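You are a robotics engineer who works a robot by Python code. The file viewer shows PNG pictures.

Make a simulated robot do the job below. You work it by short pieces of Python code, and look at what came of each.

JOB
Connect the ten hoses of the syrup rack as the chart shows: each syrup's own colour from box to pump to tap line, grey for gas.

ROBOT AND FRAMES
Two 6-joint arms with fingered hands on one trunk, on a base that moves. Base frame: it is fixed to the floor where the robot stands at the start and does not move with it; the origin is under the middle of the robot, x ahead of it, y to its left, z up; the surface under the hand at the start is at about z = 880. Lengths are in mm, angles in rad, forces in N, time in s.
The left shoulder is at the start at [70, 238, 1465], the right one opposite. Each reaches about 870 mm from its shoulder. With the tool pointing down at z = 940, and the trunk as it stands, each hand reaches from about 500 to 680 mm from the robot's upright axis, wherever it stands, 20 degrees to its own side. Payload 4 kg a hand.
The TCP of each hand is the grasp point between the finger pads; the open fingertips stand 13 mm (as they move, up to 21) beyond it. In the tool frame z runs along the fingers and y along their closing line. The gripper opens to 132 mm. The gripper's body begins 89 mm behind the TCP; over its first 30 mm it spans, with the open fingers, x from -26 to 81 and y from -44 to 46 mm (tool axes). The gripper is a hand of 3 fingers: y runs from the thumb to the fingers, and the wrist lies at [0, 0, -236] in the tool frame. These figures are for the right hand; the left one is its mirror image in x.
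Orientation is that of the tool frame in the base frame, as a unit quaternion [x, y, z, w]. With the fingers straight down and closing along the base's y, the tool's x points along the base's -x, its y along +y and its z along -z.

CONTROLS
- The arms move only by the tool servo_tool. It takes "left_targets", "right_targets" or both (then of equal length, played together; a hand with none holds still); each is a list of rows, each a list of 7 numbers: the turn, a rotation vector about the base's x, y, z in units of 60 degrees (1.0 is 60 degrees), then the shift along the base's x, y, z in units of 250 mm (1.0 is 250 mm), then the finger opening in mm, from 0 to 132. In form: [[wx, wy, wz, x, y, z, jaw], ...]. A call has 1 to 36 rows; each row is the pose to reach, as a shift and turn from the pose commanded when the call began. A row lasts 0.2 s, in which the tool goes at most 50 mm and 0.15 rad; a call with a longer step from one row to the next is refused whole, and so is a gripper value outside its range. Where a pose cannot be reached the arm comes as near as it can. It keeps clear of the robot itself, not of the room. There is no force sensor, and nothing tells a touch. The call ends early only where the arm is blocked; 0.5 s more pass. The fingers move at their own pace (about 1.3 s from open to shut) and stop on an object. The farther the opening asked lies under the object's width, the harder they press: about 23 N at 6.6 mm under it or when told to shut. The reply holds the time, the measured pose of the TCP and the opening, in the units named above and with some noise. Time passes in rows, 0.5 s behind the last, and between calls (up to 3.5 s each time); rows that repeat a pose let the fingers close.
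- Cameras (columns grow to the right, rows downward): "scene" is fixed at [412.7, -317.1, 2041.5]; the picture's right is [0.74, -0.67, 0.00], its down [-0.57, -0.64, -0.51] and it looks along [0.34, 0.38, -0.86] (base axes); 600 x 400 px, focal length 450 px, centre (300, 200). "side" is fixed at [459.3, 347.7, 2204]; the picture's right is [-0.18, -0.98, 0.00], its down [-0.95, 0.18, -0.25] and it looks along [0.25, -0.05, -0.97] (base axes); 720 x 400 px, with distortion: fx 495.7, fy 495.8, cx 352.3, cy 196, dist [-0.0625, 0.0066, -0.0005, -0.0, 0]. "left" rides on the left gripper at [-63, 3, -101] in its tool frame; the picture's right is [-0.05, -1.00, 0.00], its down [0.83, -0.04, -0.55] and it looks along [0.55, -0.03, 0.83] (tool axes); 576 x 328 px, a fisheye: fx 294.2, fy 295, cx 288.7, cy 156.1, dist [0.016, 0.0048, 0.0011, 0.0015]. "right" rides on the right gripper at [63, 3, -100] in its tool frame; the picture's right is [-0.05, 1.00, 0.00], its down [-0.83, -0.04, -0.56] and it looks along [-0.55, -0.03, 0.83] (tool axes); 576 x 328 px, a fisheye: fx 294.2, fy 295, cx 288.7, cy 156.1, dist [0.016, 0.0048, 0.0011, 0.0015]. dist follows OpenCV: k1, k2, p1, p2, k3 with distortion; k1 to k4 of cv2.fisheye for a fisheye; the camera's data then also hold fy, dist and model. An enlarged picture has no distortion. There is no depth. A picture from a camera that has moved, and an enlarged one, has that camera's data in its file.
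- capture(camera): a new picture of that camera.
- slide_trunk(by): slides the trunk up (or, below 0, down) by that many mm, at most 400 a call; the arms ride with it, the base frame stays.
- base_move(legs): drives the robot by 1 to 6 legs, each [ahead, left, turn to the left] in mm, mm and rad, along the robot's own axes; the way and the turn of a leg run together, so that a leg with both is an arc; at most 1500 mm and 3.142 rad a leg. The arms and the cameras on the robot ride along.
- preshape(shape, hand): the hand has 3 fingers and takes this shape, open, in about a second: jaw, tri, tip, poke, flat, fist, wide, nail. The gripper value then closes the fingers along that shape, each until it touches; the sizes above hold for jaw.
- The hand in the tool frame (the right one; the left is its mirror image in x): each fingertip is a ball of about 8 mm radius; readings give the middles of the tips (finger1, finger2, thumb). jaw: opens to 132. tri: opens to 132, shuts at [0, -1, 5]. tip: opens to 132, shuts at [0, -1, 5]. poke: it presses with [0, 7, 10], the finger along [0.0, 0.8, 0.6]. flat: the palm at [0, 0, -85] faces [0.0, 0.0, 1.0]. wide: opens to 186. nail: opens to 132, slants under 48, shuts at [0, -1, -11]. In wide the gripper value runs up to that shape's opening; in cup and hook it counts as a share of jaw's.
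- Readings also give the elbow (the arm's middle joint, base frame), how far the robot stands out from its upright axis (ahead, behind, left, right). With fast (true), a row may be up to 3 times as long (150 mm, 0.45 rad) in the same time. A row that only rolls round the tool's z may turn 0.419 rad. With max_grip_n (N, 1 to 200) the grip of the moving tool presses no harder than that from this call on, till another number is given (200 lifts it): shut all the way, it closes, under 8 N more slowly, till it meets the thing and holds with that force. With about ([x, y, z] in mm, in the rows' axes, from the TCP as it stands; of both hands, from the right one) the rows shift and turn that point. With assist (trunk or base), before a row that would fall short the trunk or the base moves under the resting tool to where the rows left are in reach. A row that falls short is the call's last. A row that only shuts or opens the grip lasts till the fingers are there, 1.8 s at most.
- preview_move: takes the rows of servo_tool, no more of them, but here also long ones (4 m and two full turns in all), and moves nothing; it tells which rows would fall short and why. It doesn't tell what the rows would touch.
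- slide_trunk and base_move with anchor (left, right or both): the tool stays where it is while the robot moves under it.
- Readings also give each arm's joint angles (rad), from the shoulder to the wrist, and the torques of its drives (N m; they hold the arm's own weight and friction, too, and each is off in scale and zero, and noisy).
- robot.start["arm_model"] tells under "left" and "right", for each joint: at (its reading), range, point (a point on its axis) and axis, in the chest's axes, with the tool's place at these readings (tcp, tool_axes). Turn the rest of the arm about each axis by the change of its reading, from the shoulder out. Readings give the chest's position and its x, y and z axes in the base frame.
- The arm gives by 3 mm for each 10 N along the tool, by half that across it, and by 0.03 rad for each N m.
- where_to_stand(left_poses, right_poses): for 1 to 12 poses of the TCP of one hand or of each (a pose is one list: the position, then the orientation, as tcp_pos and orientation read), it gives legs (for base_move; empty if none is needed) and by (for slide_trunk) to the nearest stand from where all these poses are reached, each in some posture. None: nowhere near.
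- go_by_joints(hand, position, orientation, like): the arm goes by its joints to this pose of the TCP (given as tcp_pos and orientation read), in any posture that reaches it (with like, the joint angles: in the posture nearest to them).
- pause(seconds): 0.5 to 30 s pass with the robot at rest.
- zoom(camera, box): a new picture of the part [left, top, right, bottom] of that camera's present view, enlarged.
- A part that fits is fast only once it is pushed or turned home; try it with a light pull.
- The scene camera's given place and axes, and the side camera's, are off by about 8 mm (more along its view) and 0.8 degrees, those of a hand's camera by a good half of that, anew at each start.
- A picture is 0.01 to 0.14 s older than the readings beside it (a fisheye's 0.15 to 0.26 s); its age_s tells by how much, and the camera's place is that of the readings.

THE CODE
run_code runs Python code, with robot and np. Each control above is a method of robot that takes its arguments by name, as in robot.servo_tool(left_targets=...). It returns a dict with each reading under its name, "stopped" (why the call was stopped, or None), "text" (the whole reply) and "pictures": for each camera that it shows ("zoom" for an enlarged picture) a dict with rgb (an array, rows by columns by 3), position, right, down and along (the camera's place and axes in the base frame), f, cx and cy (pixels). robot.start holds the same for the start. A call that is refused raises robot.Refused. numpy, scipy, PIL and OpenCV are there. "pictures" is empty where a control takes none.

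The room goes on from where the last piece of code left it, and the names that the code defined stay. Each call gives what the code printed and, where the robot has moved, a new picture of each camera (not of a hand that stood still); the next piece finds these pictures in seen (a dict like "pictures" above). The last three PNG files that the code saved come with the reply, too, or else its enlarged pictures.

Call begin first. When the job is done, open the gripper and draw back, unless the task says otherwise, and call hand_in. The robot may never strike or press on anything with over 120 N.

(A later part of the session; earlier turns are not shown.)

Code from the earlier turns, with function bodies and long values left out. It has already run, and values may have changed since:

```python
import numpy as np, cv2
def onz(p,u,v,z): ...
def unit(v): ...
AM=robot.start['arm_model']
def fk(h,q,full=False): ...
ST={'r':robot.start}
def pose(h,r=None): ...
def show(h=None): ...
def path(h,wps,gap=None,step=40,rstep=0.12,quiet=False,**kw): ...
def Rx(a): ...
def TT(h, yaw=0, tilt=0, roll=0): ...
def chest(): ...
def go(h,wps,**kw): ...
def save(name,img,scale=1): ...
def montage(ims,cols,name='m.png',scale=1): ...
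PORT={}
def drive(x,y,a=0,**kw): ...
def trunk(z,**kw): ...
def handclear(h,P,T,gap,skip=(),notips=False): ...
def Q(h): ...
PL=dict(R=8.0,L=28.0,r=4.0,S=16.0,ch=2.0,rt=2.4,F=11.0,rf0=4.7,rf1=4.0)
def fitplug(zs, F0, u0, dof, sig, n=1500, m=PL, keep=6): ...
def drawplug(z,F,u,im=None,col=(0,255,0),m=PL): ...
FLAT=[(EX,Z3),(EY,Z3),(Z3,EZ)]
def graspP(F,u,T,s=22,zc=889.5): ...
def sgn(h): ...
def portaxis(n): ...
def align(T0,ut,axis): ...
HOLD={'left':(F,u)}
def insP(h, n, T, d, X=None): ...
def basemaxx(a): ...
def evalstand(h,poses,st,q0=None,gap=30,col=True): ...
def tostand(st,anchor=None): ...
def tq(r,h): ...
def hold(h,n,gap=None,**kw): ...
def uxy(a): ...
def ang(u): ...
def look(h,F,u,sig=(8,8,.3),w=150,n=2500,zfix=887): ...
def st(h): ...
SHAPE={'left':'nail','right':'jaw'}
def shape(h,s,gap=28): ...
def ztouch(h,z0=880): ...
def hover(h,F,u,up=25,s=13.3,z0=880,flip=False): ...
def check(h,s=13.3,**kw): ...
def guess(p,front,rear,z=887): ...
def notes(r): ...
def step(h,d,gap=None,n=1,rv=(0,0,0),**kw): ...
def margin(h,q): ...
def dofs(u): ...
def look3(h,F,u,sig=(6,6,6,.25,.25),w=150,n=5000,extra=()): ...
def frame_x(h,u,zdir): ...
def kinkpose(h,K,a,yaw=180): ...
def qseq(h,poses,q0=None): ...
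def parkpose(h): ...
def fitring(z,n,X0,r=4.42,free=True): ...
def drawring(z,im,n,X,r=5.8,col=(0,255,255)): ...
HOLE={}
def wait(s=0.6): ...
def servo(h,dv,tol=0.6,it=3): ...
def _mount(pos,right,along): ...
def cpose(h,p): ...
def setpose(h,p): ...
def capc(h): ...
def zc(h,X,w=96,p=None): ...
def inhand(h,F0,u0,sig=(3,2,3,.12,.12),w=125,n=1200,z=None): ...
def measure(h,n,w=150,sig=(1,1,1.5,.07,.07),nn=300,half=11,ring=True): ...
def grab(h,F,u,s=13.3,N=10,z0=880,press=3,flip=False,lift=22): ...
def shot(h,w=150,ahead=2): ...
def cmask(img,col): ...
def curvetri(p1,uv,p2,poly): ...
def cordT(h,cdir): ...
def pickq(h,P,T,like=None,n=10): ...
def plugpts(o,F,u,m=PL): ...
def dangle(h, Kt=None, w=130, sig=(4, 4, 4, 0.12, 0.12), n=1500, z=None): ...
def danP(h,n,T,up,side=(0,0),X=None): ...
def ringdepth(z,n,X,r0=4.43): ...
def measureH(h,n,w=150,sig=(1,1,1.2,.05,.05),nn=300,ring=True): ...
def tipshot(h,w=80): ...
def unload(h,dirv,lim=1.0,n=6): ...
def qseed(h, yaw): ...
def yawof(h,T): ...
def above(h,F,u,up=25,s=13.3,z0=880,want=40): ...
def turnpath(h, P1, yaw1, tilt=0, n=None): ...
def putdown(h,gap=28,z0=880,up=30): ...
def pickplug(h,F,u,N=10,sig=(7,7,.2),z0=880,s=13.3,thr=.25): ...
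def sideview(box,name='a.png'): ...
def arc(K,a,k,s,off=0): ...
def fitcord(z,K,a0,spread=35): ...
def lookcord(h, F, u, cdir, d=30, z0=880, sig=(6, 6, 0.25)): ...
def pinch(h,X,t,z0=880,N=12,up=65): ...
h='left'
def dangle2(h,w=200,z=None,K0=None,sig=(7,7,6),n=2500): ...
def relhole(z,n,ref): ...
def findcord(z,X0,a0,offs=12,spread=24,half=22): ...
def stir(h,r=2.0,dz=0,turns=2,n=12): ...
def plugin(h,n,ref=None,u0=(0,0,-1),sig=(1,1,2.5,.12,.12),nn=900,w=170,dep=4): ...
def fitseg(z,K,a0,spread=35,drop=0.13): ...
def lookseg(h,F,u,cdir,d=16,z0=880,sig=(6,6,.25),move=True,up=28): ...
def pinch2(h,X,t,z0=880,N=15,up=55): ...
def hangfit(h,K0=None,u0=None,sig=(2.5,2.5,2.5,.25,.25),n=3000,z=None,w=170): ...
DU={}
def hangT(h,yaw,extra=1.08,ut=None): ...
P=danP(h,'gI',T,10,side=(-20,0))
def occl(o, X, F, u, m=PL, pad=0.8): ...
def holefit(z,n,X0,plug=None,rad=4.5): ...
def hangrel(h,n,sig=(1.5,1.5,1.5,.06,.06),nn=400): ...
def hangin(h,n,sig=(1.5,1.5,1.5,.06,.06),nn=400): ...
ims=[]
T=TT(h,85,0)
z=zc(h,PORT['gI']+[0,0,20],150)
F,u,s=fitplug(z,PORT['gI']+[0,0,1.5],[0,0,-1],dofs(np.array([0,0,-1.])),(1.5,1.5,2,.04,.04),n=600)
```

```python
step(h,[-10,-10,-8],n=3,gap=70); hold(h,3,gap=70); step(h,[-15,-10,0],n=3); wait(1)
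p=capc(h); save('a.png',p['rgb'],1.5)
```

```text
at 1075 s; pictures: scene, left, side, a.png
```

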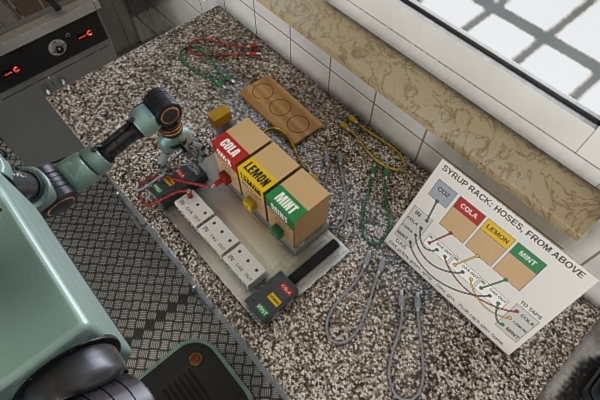

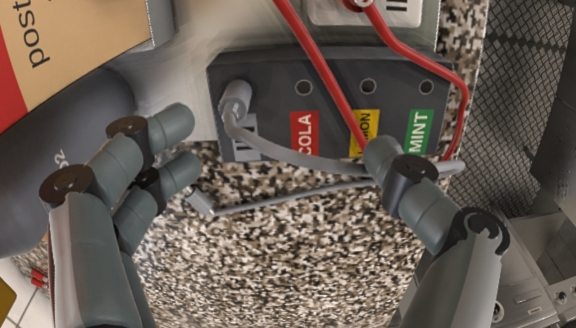

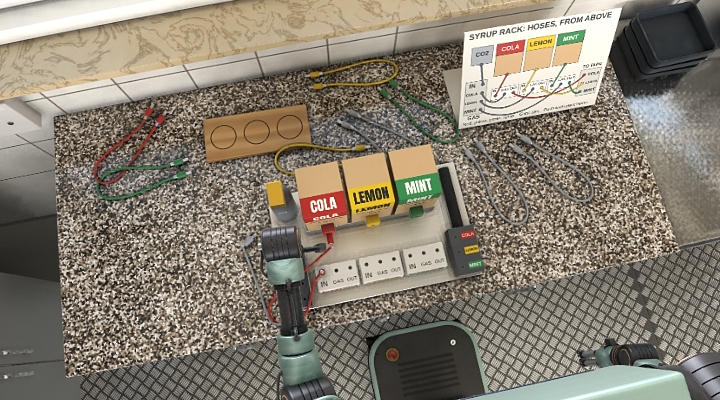

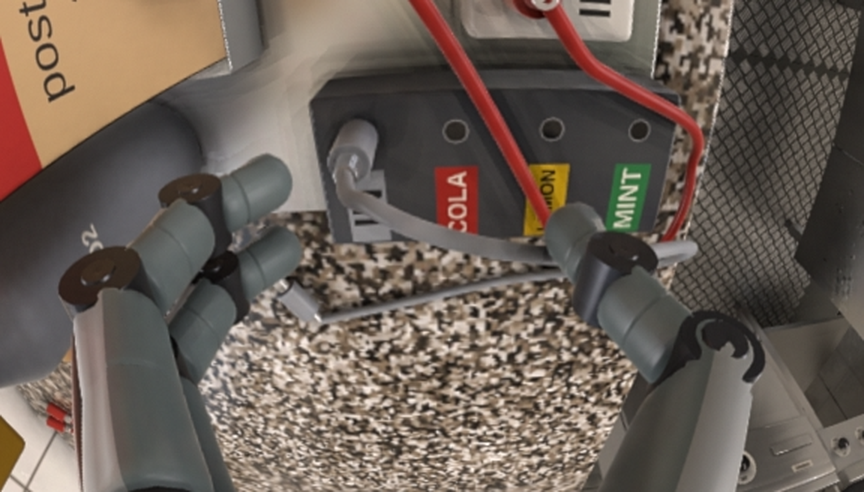

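```python
def force(h,t0):
    # force on the tool from the change of the torques
    q=Q(h); C,A=chest(); p,t,pts,axs=fk(h,q,True)
    J=np.array([np.cross(axs[i],p-pts[i])/1000 for i in (0,1,3,4,5)]); d=(np.array(tq(ST['r'],h))-np.array(t0))[[0,1,3,4,5]]; w=np.array([1,1,1,3,3])
    return A@np.linalg.lstsq(J*w[:,None],-d*w,rcond=None)[0]
def press(h,n,yaw,fr=(10,0),lim=27,X=None,T=None,top=39):
    X=(HOLE.get(n,PORT[n]) if X is None else X); T=TT(h,yaw,0) if T is None else T
    tb=np.array([0,-1,-11.5 if SHAPE[h]=='nail' else 2.1]); P=X+[0,0,top+8]-T@tb
    capc(h); go(h,[(P+[fr[0],fr[1],40],T)],step=20); hold(h,5,gap=0,max_grip_n=23); print(ST['r'][h+'_fingertips'])
    capc(h); go(h,[(P+[fr[0]*.6,fr[1]*.6,16],T),(P+[0,0,7],T)],step=8); 
    P1=np.mean([capc(h)['tool'][0] for i in range(2)]+[],0); e=P-P1; step(h,[e[0],e[1],-2],n=2); t0=tq(ST['r'],h)
    for i in range(14):
        step(h,[0,0,-4],n=2); f=force(h,t0); zz=pose(h)[0][2]+(T@np.array(ST['r'][h+'_fingertips'][2]))[2]-8-X[2]
        print('  top %.1f'%zz,'force',f)
        if np.linalg.norm(f)>lim or zz<27: break
    p=zc(h,X+[0,0,25],170)
    step(h,[0,0,12+4*i],n=5); return p
step(h,[0,0,25],n=3); hold(h,3,gap=20)
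p=press(h,'gI',85); save('a.png',p['rgb'])
```

```text
[[-12.3, 1.8, -12.8], [12.6, 0.6, -11.7], [-0.5, -2.8, -14.3]]
  top 44.1 force [-1.2  0.5  1.9]
  top 43.4 force [-0.6  0.4  2.5]
  top 39.9 force [-1.4  0.6  5.7]
  top 37.7 force [-2.3  0.2  6.6]
  top 34.9 force [-2.6 -0.1 11.2]
  top 36.0 force [-4.1  1.1 16.5]
  top 35.2 force [-5.7  1.8 22.5]
  top 35.8 force [-6.6  0.3 26.7]
at 1094 s; pictures: scene, left, side, a.png
```

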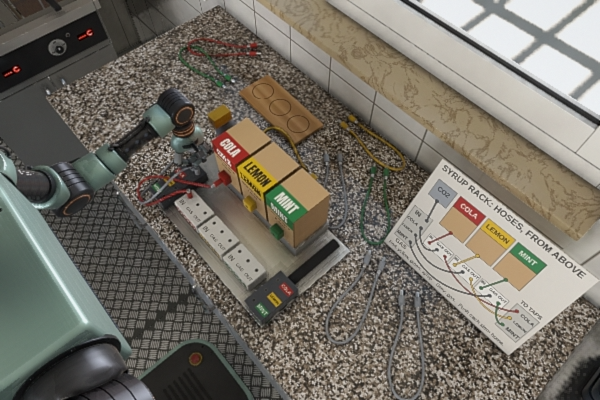

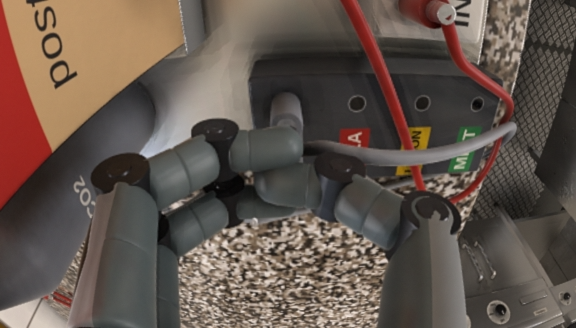

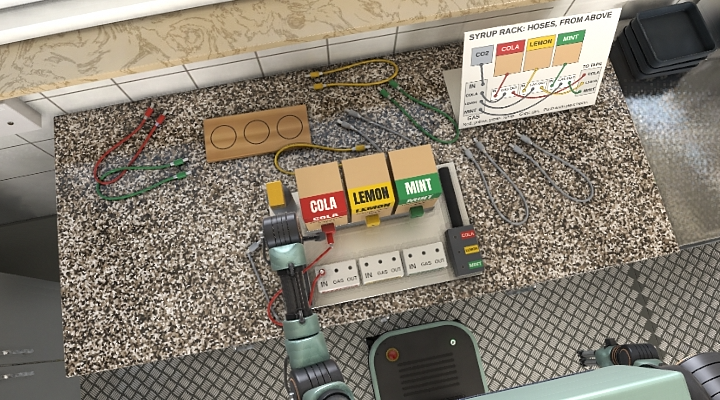

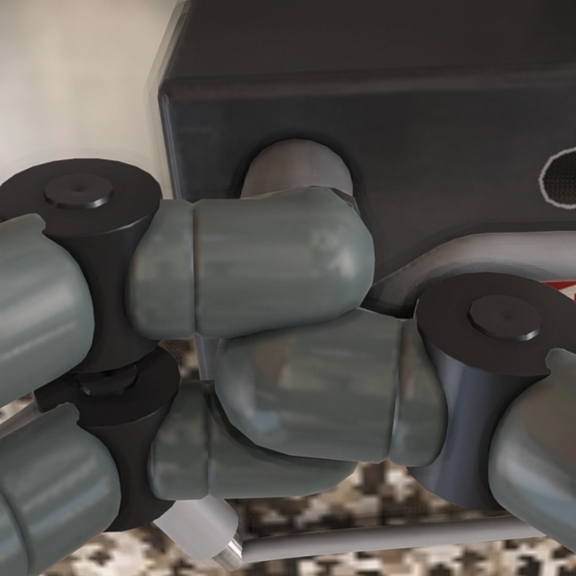

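```python
step(h,[0,0,30],n=2); hold(h,3,gap=28)
go(h,[([690,600,1010],TT(h,60,0))]); trunk(1420); 
go(h,[([700,610,960],TT(h,0,0))]); wait()
p=capc(h); save('a.png',p['rgb'],2); show(h)
```

```text
left P [701.2 608.2 957.3] x [1.0, -0.0, -0.006] z [-0.006, 0.004, -1.0] gap 27.7 q [0.42, 0.62, 0.0, 1.16, 0.56, -1.65, -1.81]
base [192.0, 94.2, 0.008] chest [196.2, 91.3, 1421.8] t 1104.5 stopped None
at 1104 s; pictures: scene, right, left, side, a.png
```

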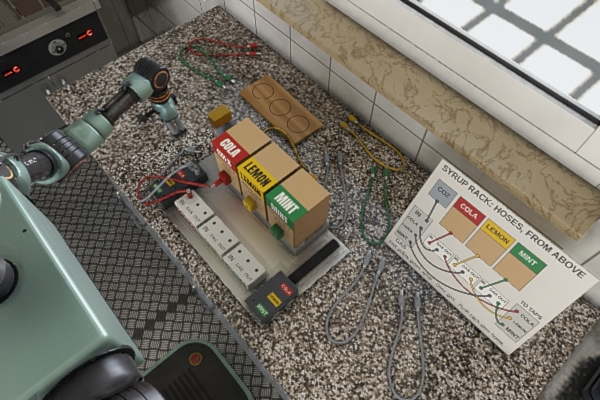

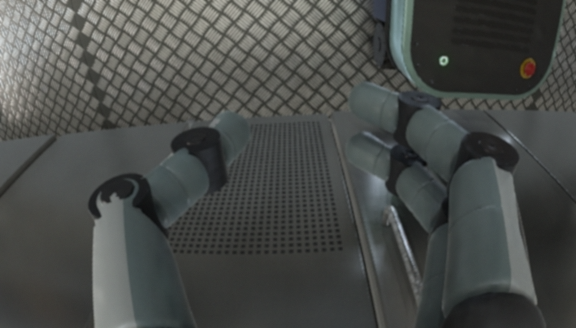

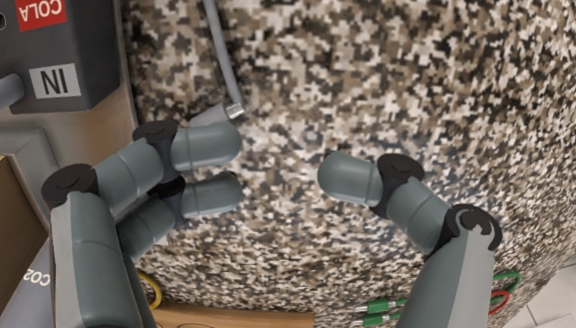

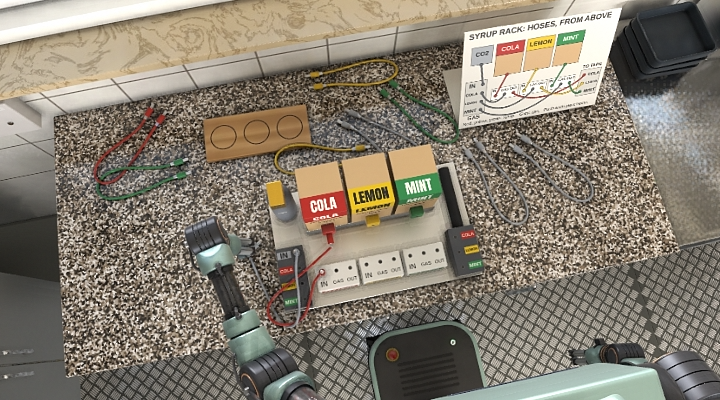

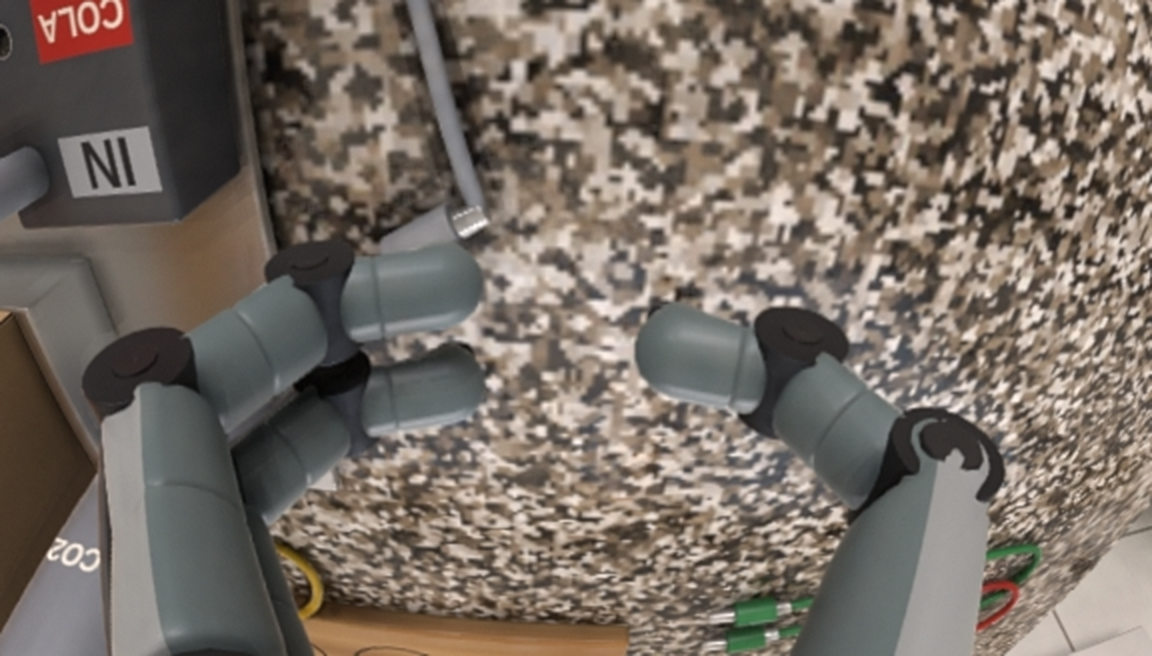

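```python
K0=onz(p,485/2,218/2,888); u0=unit(onz(p,390/2,250/2,888)-K0); F0=K0+36*u0; print(F0,ang(u0),AM['left']['range'])
Pq,Tq=hover(h,F0,u0,0)
Ti=TT(h,0,0); Pi=PORT['co2']-[40,0,11.5]
for bx,by,zz in ((200,270,1420),(200,220,1420),(200,170,1420),(200,170,1480),(200,120,1480),(200,120,1560),(150,120,1560),(200,170,1560)):
    print(bx,by,zz,round(evalstand(h,[(Pq,Tq)],[bx,by,0,zz],qseed(h,ang(u0)))[0],2),round(evalstand(h,[(Pi,Ti),(Pi+[25,0,0],Ti)],[bx,by,0,zz],qseed(h,0))[0],2))
print(handclear(h,Pi+[25,0,0],Ti,16), ST['r']['trunk travel'] if 'trunk travel' in ST['r'] else [k for k in ST['r']])
```

```text
[725.8 550.4 888. ] -69.22159729884687 [[-1.15192, 2.96706], [-0.40143, 2.56563], [0.0, 0.0], [0.03491, 2.51327], [-2.86234, 2.86234], [-2.00713, 2.00713], [-3.00197, 3.00197]]
200 270 1420 0.18 -1.49
200 220 1420 0.14 -1.53
200 170 1420 0.08 -1.47
200 170 1480 0.03 0.03
200 120 1480 -1.07 0.06
200 120 1560 -1.54 0.28
150 120 1560 -1.85 0.31
200 170 1560 -1.3 0.24
(-5.8, 'co2', [12.0, 16.0, 4.0]) ['stopped', 'text', 'clock', 'left_tcp_pos', 'left_orientation', 'left_finger_gap', 'left_shape', 'left_fingertips', 'left_joint angles', 'left_joint torques', 'left_elbow', 'right_tcp_pos', 'right_orientation', 'right_finger_gap', 'right_shape', 'right_fingertips', 'right_joint angles', 'right_joint torques', 'right_elbow', 'trunk travel left (down, up)', 'robot x, y, heading', 'stands out', 'chest position', 'chest axes', 'pictures']
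at 1104 s; pictures: none, as the robot has not moved
```

```python
print(ST['r']['trunk travel left (down, up)'])
go(h,[([690,520,1040],TT(h,0,0))])
drive(200,290,0)
above(h,F0,u0)
F,u,sc,im=look(h,F0,u0,sig=(5,5,.2),n=1500,zfix=888); save('a.png',im); show(h)
```

```text
[-866.0, 74.0]
base [204.9, 285.3, 0.002] None
look [727.7 552.1 889. ] -60.2 0.504
left P [721.8 565.3 901.3] x [0.35, -0.937, 0.002] z [-0.003, -0.003, -1.0] gap 27.7 q [0.33, 0.11, 0.0, 1.36, 0.11, -1.7, -2.81]
base [204.9, 285.3, 0.001] chest [206.0, 284.4, 1420.9] t 1112.4 stopped None
at 1112 s; pictures: scene, right, left, side, a.png
```

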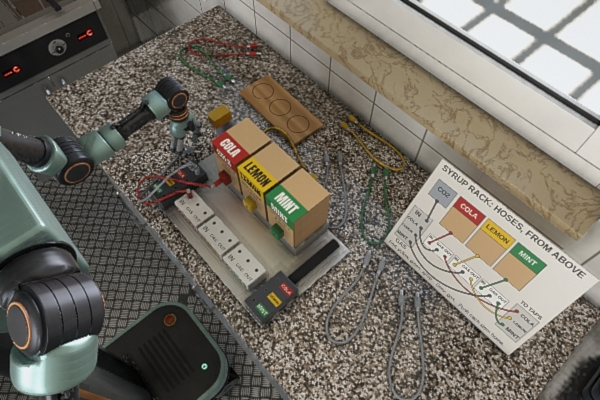

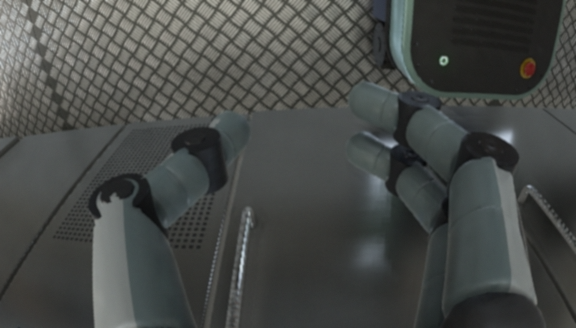

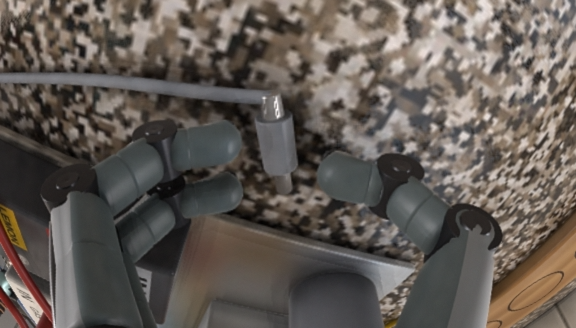

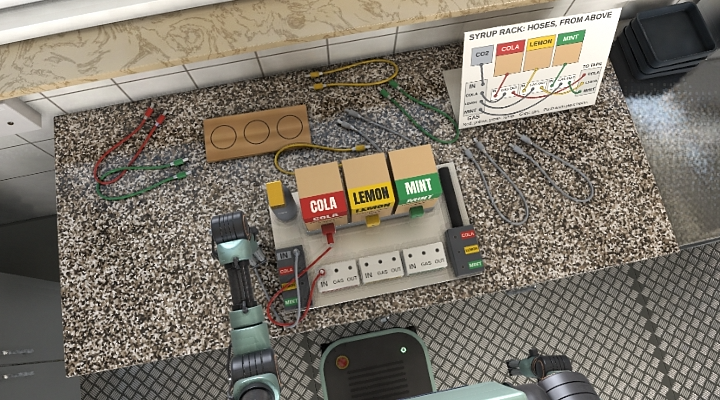

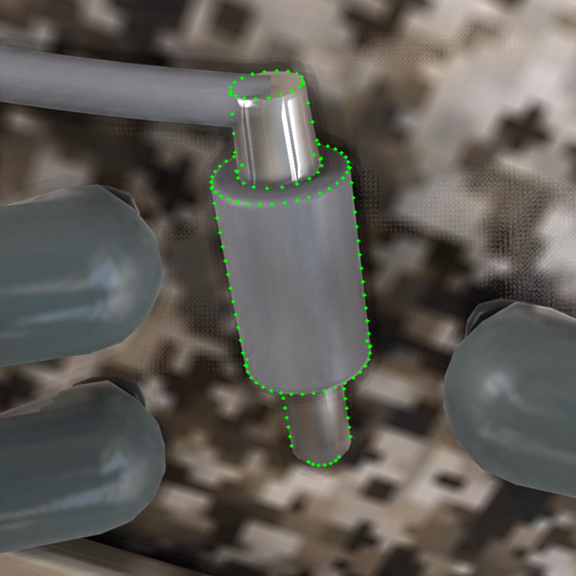

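```python
for roll in (0,-20,-35):
    Ti=Rx(roll)@TT(h,0,0); Pi=PORT['co2']-[40,0,0]-Ti@[0,0,-11.5]
    print(roll,(Pi-236*Ti[:,2]).round(),[(bx,by,round(float(evalstand(h,[(Pi,Ti),(Pi+[22,0,0],Ti)],[bx,by,0,1490],qseed(h,0))[0]),2)) for bx in (200,100,30) for by in (200,120)])
def grab2(h,F,u,s=12.8,N=15,z0=880,press=3,lift=22,flip=False):
    P,T=hover(h,F,u,0,s,z0,flip)
    go(h,[(P+[0,0,7],T)],step=8); wait(.5)
    z=zc(h,F-12*u,150); F2,u2,sc=fitplug(z,[F[0],F[1],z0+8],u,FLAT,(1.5,1.5,.03),n=200,keep=3)
    if sc>.25: P,T=hover(h,F2,u2,0,s,z0,flip)
    print('refit',F2-F,round(sc,2),'fix',P-pose(h)[0])
    path(h,[(P+[0,0,5],T),(P-[0,0,press],T)],step=5)
    r=hold(h,6,gap=0,max_grip_n=N); g0=r[h+'_finger_gap']
    r=step(h,[0,0,lift],n=3); print('gap',g0,r[h+'_finger_gap'],r[h+'_fingertips'])
grab2(h,F,u)
im=check(h); save('a.png',im)
```

```text
0 [ 728.  462. 1305.] [(200, 200, 0.04), (200, 120, 0.09), (100, 200, 0.16), (100, 120, 0.25), (30, 200, -1.2), (30, 120, -1.3)]
-20 [ 728.  539. 1291.] [(200, 200, 0.13), (200, 120, 0.18), (100, 200, 0.19), (100, 120, -1.05), (30, 200, -1.34), (30, 120, -1.57)]
-35 [ 728.  591. 1264.] [(200, 200, 0.23), (200, 120, 0.23), (100, 200, -1.08), (100, 120, -1.21), (30, 200, -1.59), (30, 120, -1.92)]
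refit [-0.5 -0.2 -1. ] 0.34 fix [ 1.9  0.9 -9.1]
gap 11.5 10.9 [[-12.7, 11.1, -11.5], [12.3, 11.5, -10.4], [0.0, -15.2, -12.5]]
inhand [ 12.4  -1.4 -12.3] [1.0, 0.01, -0.029] 0.302
at 1118 s; pictures: scene, left, side, a.png
```

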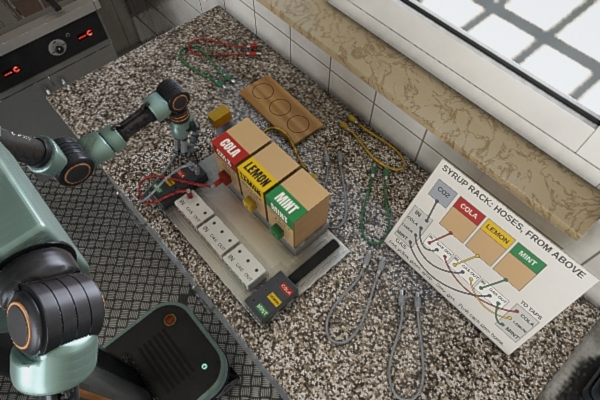

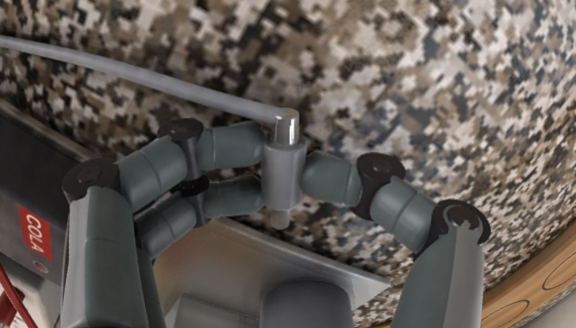

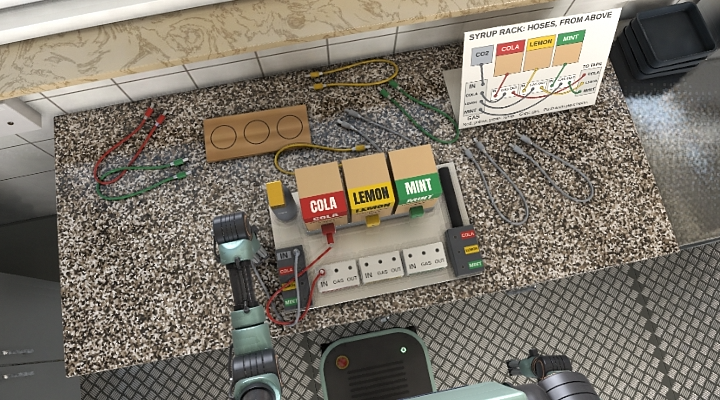

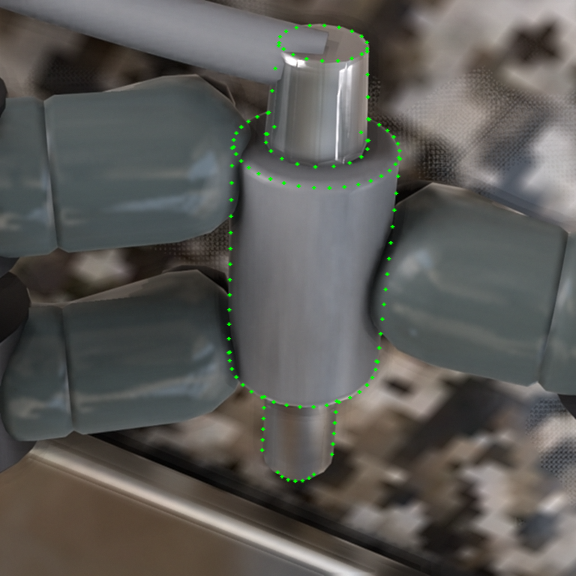

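```python
go(h,[([715,570,960],TT(h,-50,0)),([690,560,1000],TT(h,0,0))],step=20,rstep=.08)
trunk(1490)
drive(125,140,0,anchor='left'); show(h)
T=align(TT(h,0,0),HOLD[h][1],portaxis('co2')); P=insP(h,'co2',T,12); print(P)
capc(h); go(h,[(P+[-25,20,0],T),(P,T)],step=15)
es,v,im,z=measureH(h,'co2'); save('a.png',im,1.3)
```

```text
PREVIEW: left hand would fall short: row 7 (row 7: joint 5 at its end (1 is at the shoulder); short by 5.0 mm and 0.052 rad; the last pose is in reach with the trunk moved by 50.0 mm; with assist the robot looks for a place from which the rows are in reach)
Traceback (most recent call last):
  File "code159", line 1, in <module>
    go(h,[([715,570,960],TT(h,-50,0)),([690,560,1000],TT(h,0,0))],step=20,rstep=.08)
    ~~^^^^^^^^^^^^^^^^^^^^^^^^^^^^^^^^^^^^^^^^^^^^^^^^^^^^^^^^^^^^^^^^^^^^^^^^^^^^^^
RuntimeError: preview fails
at 1118 s; pictures: scene, side
```

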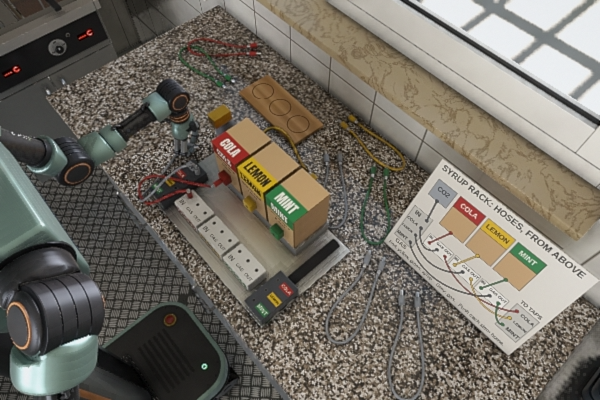

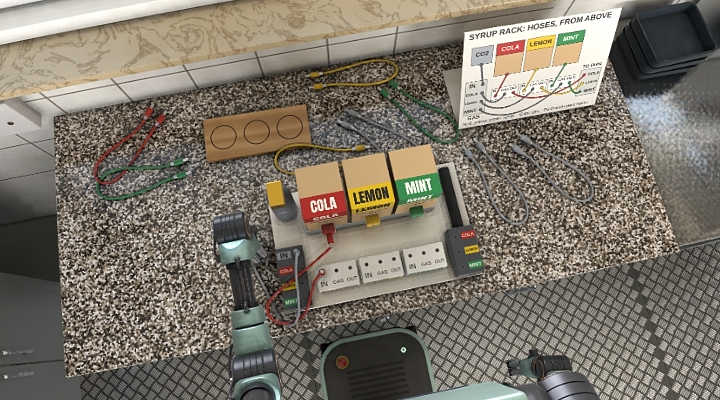

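```python
trunk(1490)
capc(h); go(h,[([715,570,985],TT(h,0,0))],step=20,rstep=.08)
drive(125,150,0,anchor='left'); show(h)
T=align(TT(h,0,0),HOLD[h][1],portaxis('co2')); P=insP(h,'co2',T,12); print(P)
capc(h); go(h,[([700,550,1069],T),(P+[-20,15,0],T),(P,T)],step=15)
es,v,im,z=measureH(h,'co2'); save('a.png',im,1.3)
```

```text
base [125.7, 152.2, 0.004] None
left P [714.4 576.4 984.1] x [1.0, 0.006, -0.008] z [-0.008, 0.002, -1.0] gap 10.9 q [0.71, 0.32, 0.0, 0.73, 0.24, -1.48, -1.81]
base [125.7, 152.2, 0.004] chest [125.1, 153.1, 1490.2] t 1126.6 stopped None
[ 727.   459.9 1068.4]
ring r 4.517 0.63 dX [-2.  -0.1  2.1]
F [ 12.3  -1.5 -12.4] u [1.0, 0.012, -0.018] 0.282 | ring 0.92 dX [0.  0.1 0.4] hole-tip [array([11.7,  2.9, -0.4]), array([9.8, 2.7, 1.4])] if touching [-0.   2.4 11.4] tilt [ 0.  -0.1 -0.7]
at 1131 s; pictures: scene, right, left, side, a.png
```

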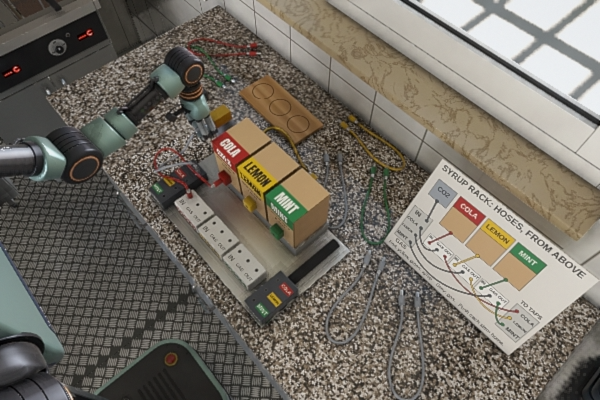

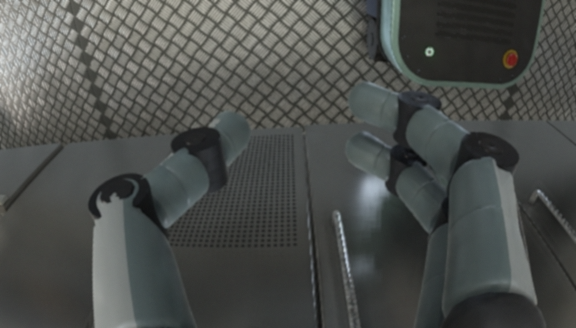

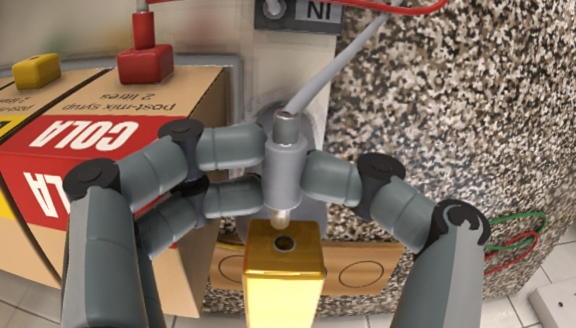

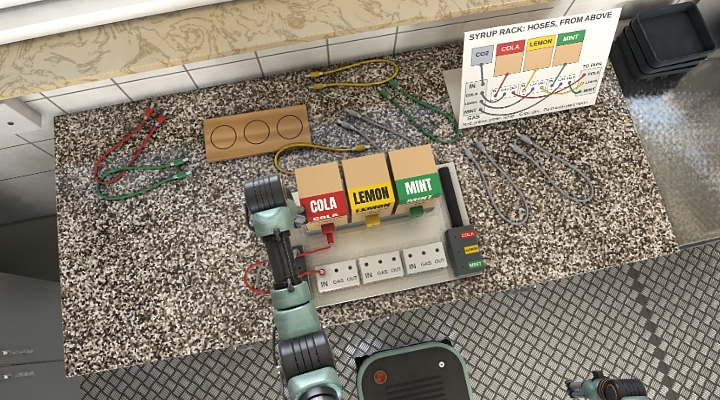

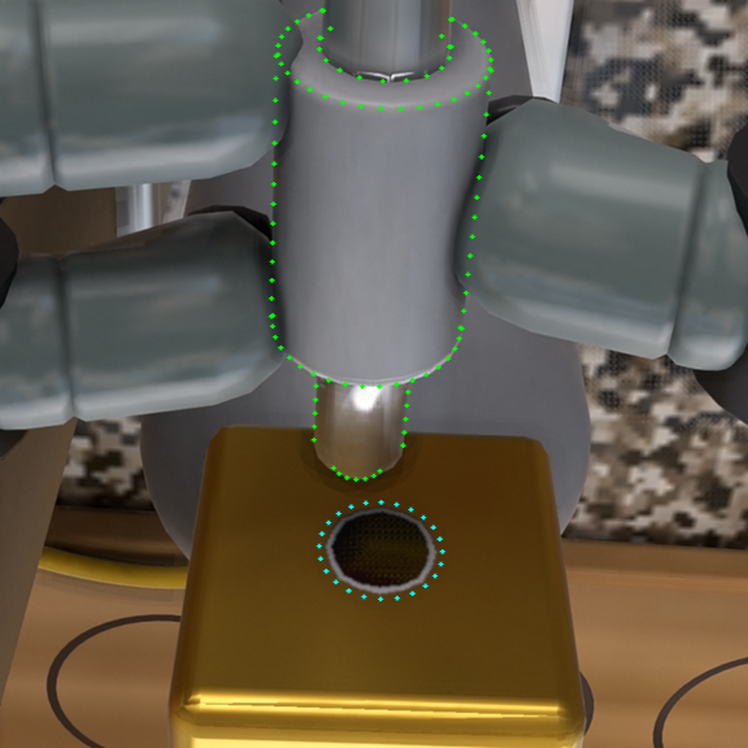

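```python
def iftouch(h,n,w=130,rad=6):
    wait(.5); P,T=pose(h); Fh,uh=HOLD[h]; ax=portaxis(n)
    z=zc(h,P+T@(Fh+3*uh),w); P,T=z['tool']
    F,u,sc,im,_=inhand(h,Fh,uh,sig=(.4,.4,.3,.02,.02),n=80,z=z)
    Fw,uw=P+T@F,T@u; tip=Fw+PL['S']*uw
    X,s,vis=holefit(z,n,HOLE.get(n,PORT[n]),(Fw,uw),rad); drawring(z,im,n,X,r=5.3)
    o=z['position']; v=tip-o; on=o+v*((X-o)@ax)/(v@ax); sc_=np.linalg.norm(v)/np.linalg.norm(on-o)
    wv=(X-on)*sc_
    print('  touch-offset',wv.round(2).tolist(),'gap',round((X-tip)@ax,1),'F',F,'u',u.round(3).tolist(),sc,'ring',round(s,2),round(vis,2))
    return wv,-v[2]/v[0],s,im,X,tip
def touchH(h,n,e,below=9,start=6):
    step(h,np.array(e)+[-start,0,-below],n=4); ims=[]; x=0; log=[]
    for i in range(9):
        w,k,s,im,X,tip=iftouch(h,n); ims.append(im[200:560,130:450]); log.append((x,w[2]))
        if s<.25: print('weak ring'); break
        if i and log[-2][1]-w[2]<0.45*2*k: break
        step(h,[2,0,0],n=2); x+=2
    free=log[:-2] if len(log)>2 else log[:1]; c=np.mean([a+b/k for a,b in free[-3:]]); xc=c-w[2]/k
    print('log',np.round(log,2).tolist(),'k',round(k,2),'contact at',round(xc,2),'now',x,'true gap there by model',round((X-tip)[0],1))
    return w,x-xc,k,ims
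HOLE['co2']=PORT['co2'].copy()
w,pre,k,ims=touchH(h,'co2',es[0]); montage(ims,5,'a.png',.8)
```

```text
touch-offset [0.03, -2.37, 12.0] gap 5.1 F [ 12.3  -1.5 -12.4] u [1.0, 0.013, -0.018] 0.254 ring 0.49 1.0
  touch-offset [0.02, -2.16, 11.16] gap 3.9 F [ 12.3  -1.5 -12.4] u [1.0, 0.014, -0.017] 0.269 ring 0.49 1.0
log [[0.0, 12.0], [2.0, 11.16]] k 1.0 contact at 0.84 now 2 true gap there by model 3.9
at 1134 s; pictures: scene, left, side, a.png
```

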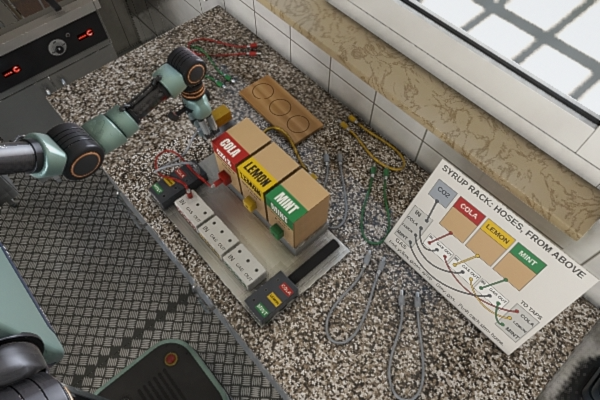

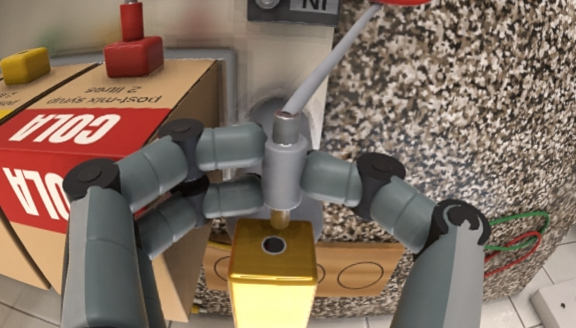

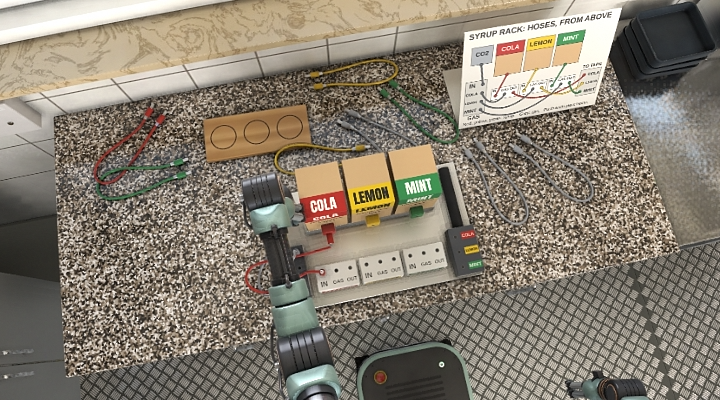

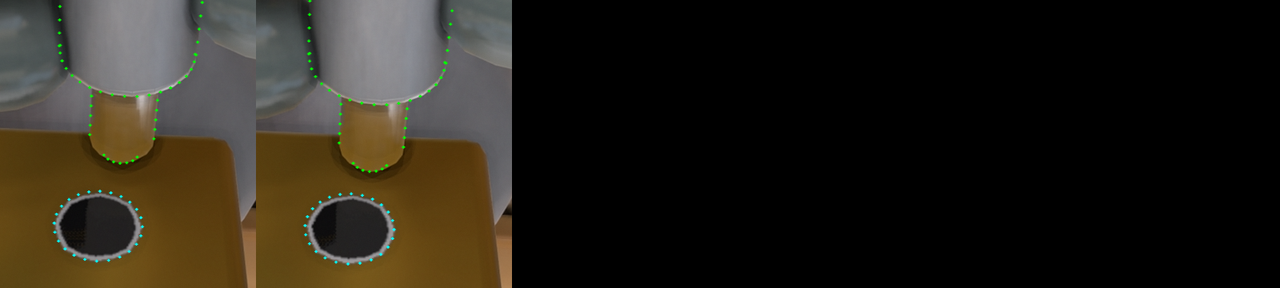

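```python
t0=tq(ST['r'],h); ims=[]
for i in range(3):
    step(h,[1.5,0,0],n=2); w,k,s,im,X,tip=iftouch(h,'co2'); ims.append(im[200:560,130:450]); print('force',force(h,t0),tq(ST['r'],h))
montage(ims,5,'a.png',.8)
```

```text
touch-offset [0.03, -2.67, 8.8] gap 2.3 F [ 12.3  -1.5 -12.4] u [1.0, 0.014, -0.018] 0.267 ring 0.48 1.0
force [ 0.3  1.  -0.3] [15.7, 1.1, 0.3, 6.1, 0.1, -0.1, -0.0]
  touch-offset [0.03, -2.63, 8.69] gap 1.9 F [ 12.3  -1.5 -12.4] u [1.0, 0.013, -0.017] 0.266 ring 0.48 1.0
force [ 0.3  0.2 -1.4] [16.6, 2.3, 0.1, 5.8, 0.1, -0.1, -0.0]
  touch-offset [0.03, -2.82, 7.6] gap -0.7 F [ 12.3  -1.4 -12.3] u [1.0, 0.016, -0.014] 0.287 ring 0.5 1.0
force [-0.1  0.6 -0.5] [16.2, 1.6, 0.1, 5.8, 0.1, -0.0, -0.0]
at 1137 s; pictures: scene, left, side, a.png
```

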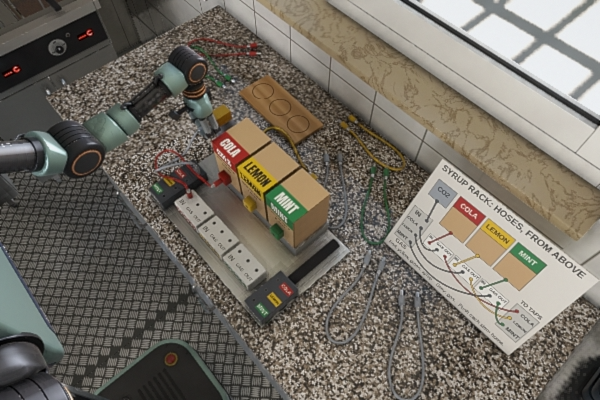

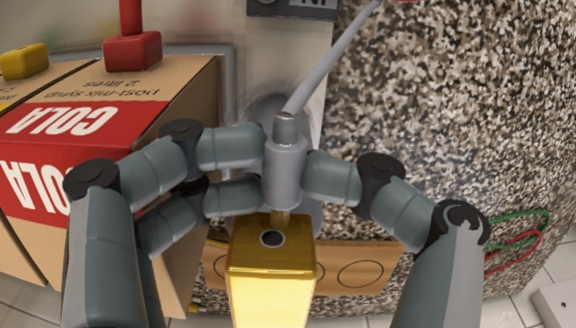

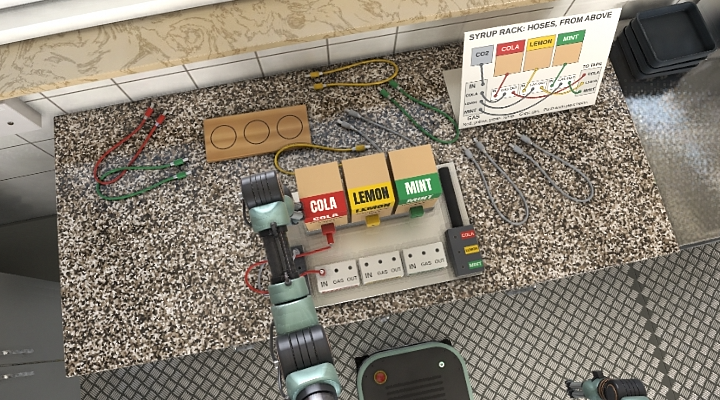

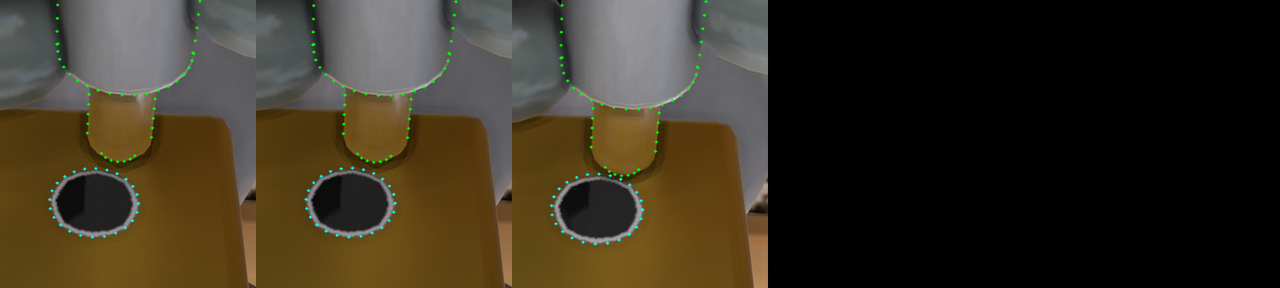

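```python
def wt(h): return np.array(ST['r'][h+'_joint torques'])
ims=[]
for i in range(5):
    step(h,[1.3,0,0],n=2); w,k,s,im,X,tip=iftouch(h,'co2'); ims.append(im[200:560,130:450]); print('force',force(h,t0),wt(h)[4:].tolist())
    if force(h,t0)[0]<-2: break
montage(ims,5,'a.png',.8)
```

```text
touch-offset [0.03, -2.59, 8.06] gap -0.8 F [ 12.1  -1.4 -12.1] u [1.0, 0.012, -0.007] 0.267 ring 0.5 1.0
force [-2.2  0.9 -0.5] [0.2, 0.53, -0.08]
at 1138 s; pictures: scene, side, a.png
```

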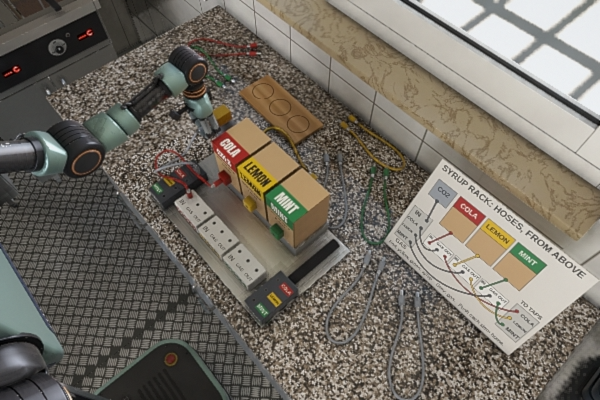

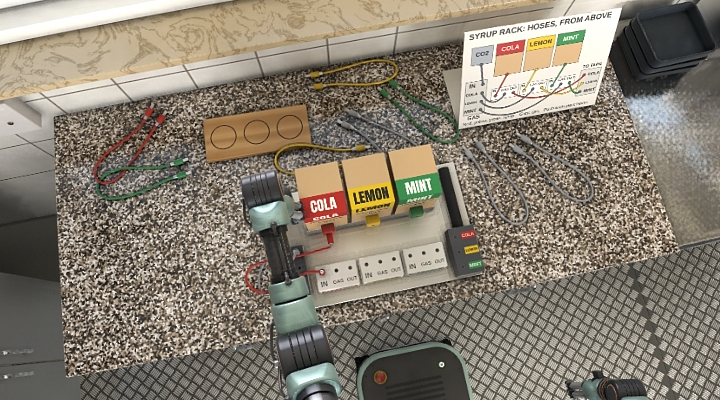

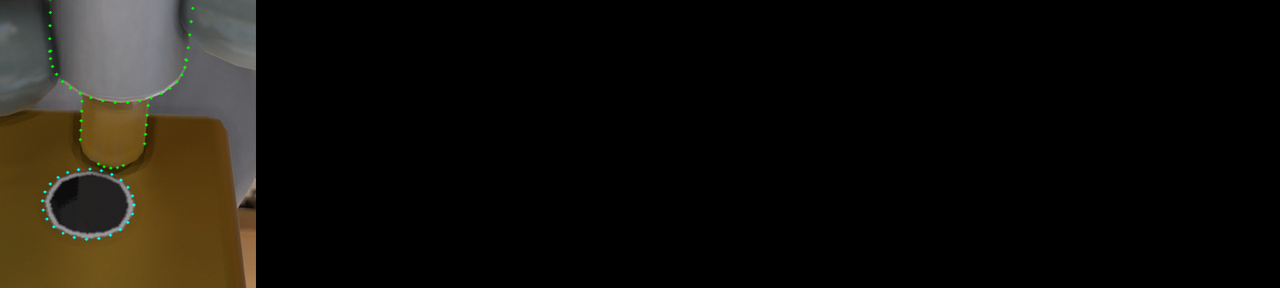

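```python
ims=[]
step(h,[-1,-2.6,2.5],n=3); w,k,s,im,X,tip=iftouch(h,'co2'); ims.append(im[200:560,130:450]); print('force',force(h,t0),wt(h)[4:].tolist())
step(h,[0,w[1],w[2]-.3],n=4); w,k,s,im,X,tip=iftouch(h,'co2',rad=3); ims.append(im[200:560,130:450]); print('force',force(h,t0),wt(h)[4:].tolist())
step(h,[2.5,0,0],n=2); w,k,s,im,X,tip=iftouch(h,'co2',rad=3); ims.append(im[200:560,130:450]); print('force',force(h,t0),wt(h)[4:].tolist())
montage(ims,3,'a.png',1.2)
```

```text
touch-offset [0.01, -0.78, 6.31] gap -0.4 F [ 12.1  -1.5 -12. ] u [1.0, 0.01, -0.001] 0.254 ring 0.45 0.82
force [-1.8  1.  -1. ] [0.21, 0.41, 0.03]
  touch-offset [-0.0, 0.14, -0.31] gap -0.3 F [ 12.2  -1.4 -12. ] u [1.0, 0.013, 0.001] 0.29 ring 0.38 0.48
force [-0.1  0.8 -0.4] [0.04, -0.01, 0.02]
  touch-offset [-0.01, 0.71, -2.94] gap -2.4 F [ 12.2  -1.6 -12.1] u [1.0, 0.004, -0.005] 0.262 ring 0.36 0.42
force [-0.6  1.6 -0.6] [0.29, 0.13, 0.0]
at 1142 s; pictures: scene, left, side, a.png
```

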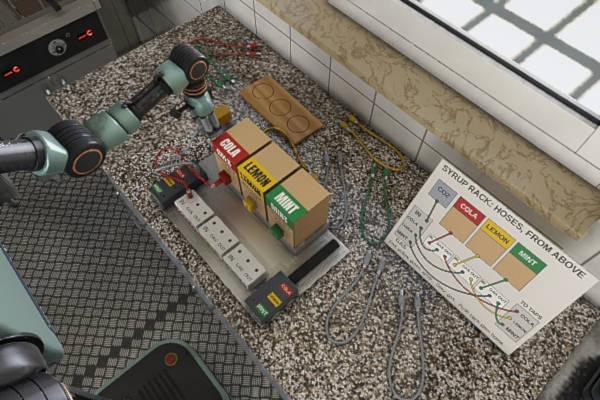

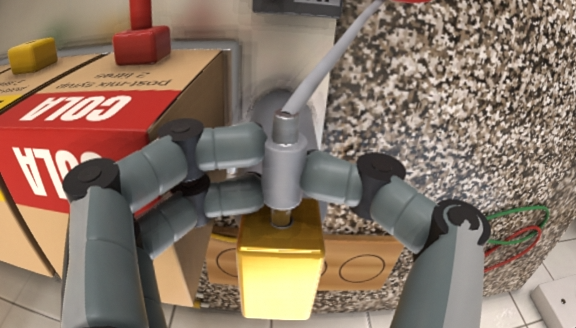

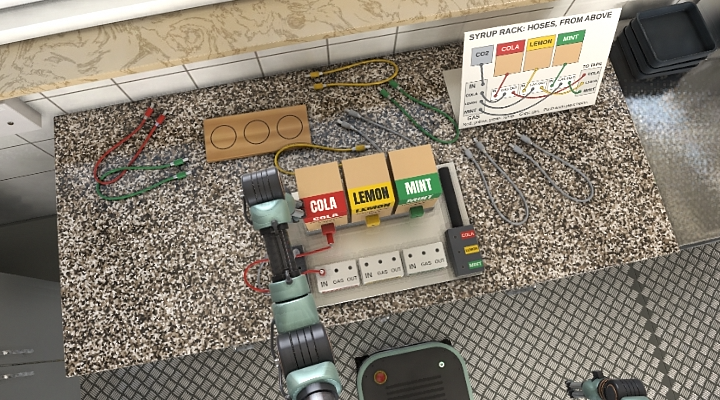

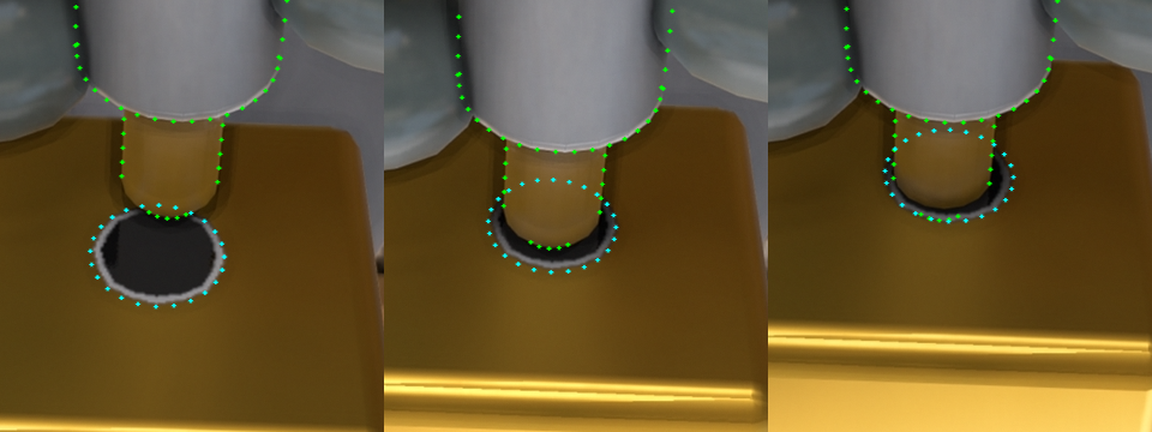

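```python
def pushH(h,t0,lim,maxd,st=3):
    d=0
    while d<maxd:
        step(h,[st,0,0],n=2); d+=st; f=force(h,t0); print('  d',d,'force',f,'P',pose(h)[0])
        if np.linalg.norm(f)>lim: break
    return d
step(h,[0,.7,0],max_grip_n=23)
d=pushH(h,t0,9,21)
w,k,s,im,X,tip=iftouch(h,'co2',rad=2); save('a.png',im); print(ST['r'][h+'_fingertips'],PORT['co2'][0]-tip[0])
```

```text
d 3 force [-2.7 -0.1 -1.7] P [ 742.5  460.9 1070.7]
  d 6 force [-3.5 -0.5 -1.2] P [ 746.   461.2 1069.8]
  d 9 force [-6.5  0.1 -2.3] P [ 749.   460.8 1069.1]
  d 12 force [-9.5  0.8 -0.6] P [ 749.5  460.5 1068.8]
  touch-offset [-0.0, 0.25, -12.47] gap -9.1 F [ 12.   -1.6 -12.5] u [1.0, 0.007, -0.024] 0.216 ring 0.23 0.28
[[-11.4, 12.4, -10.5], [12.2, 11.9, -10.7], [-0.3, -14.7, -13.1]] -9.073048360609505
at 1146 s; pictures: scene, left, side, a.png
```

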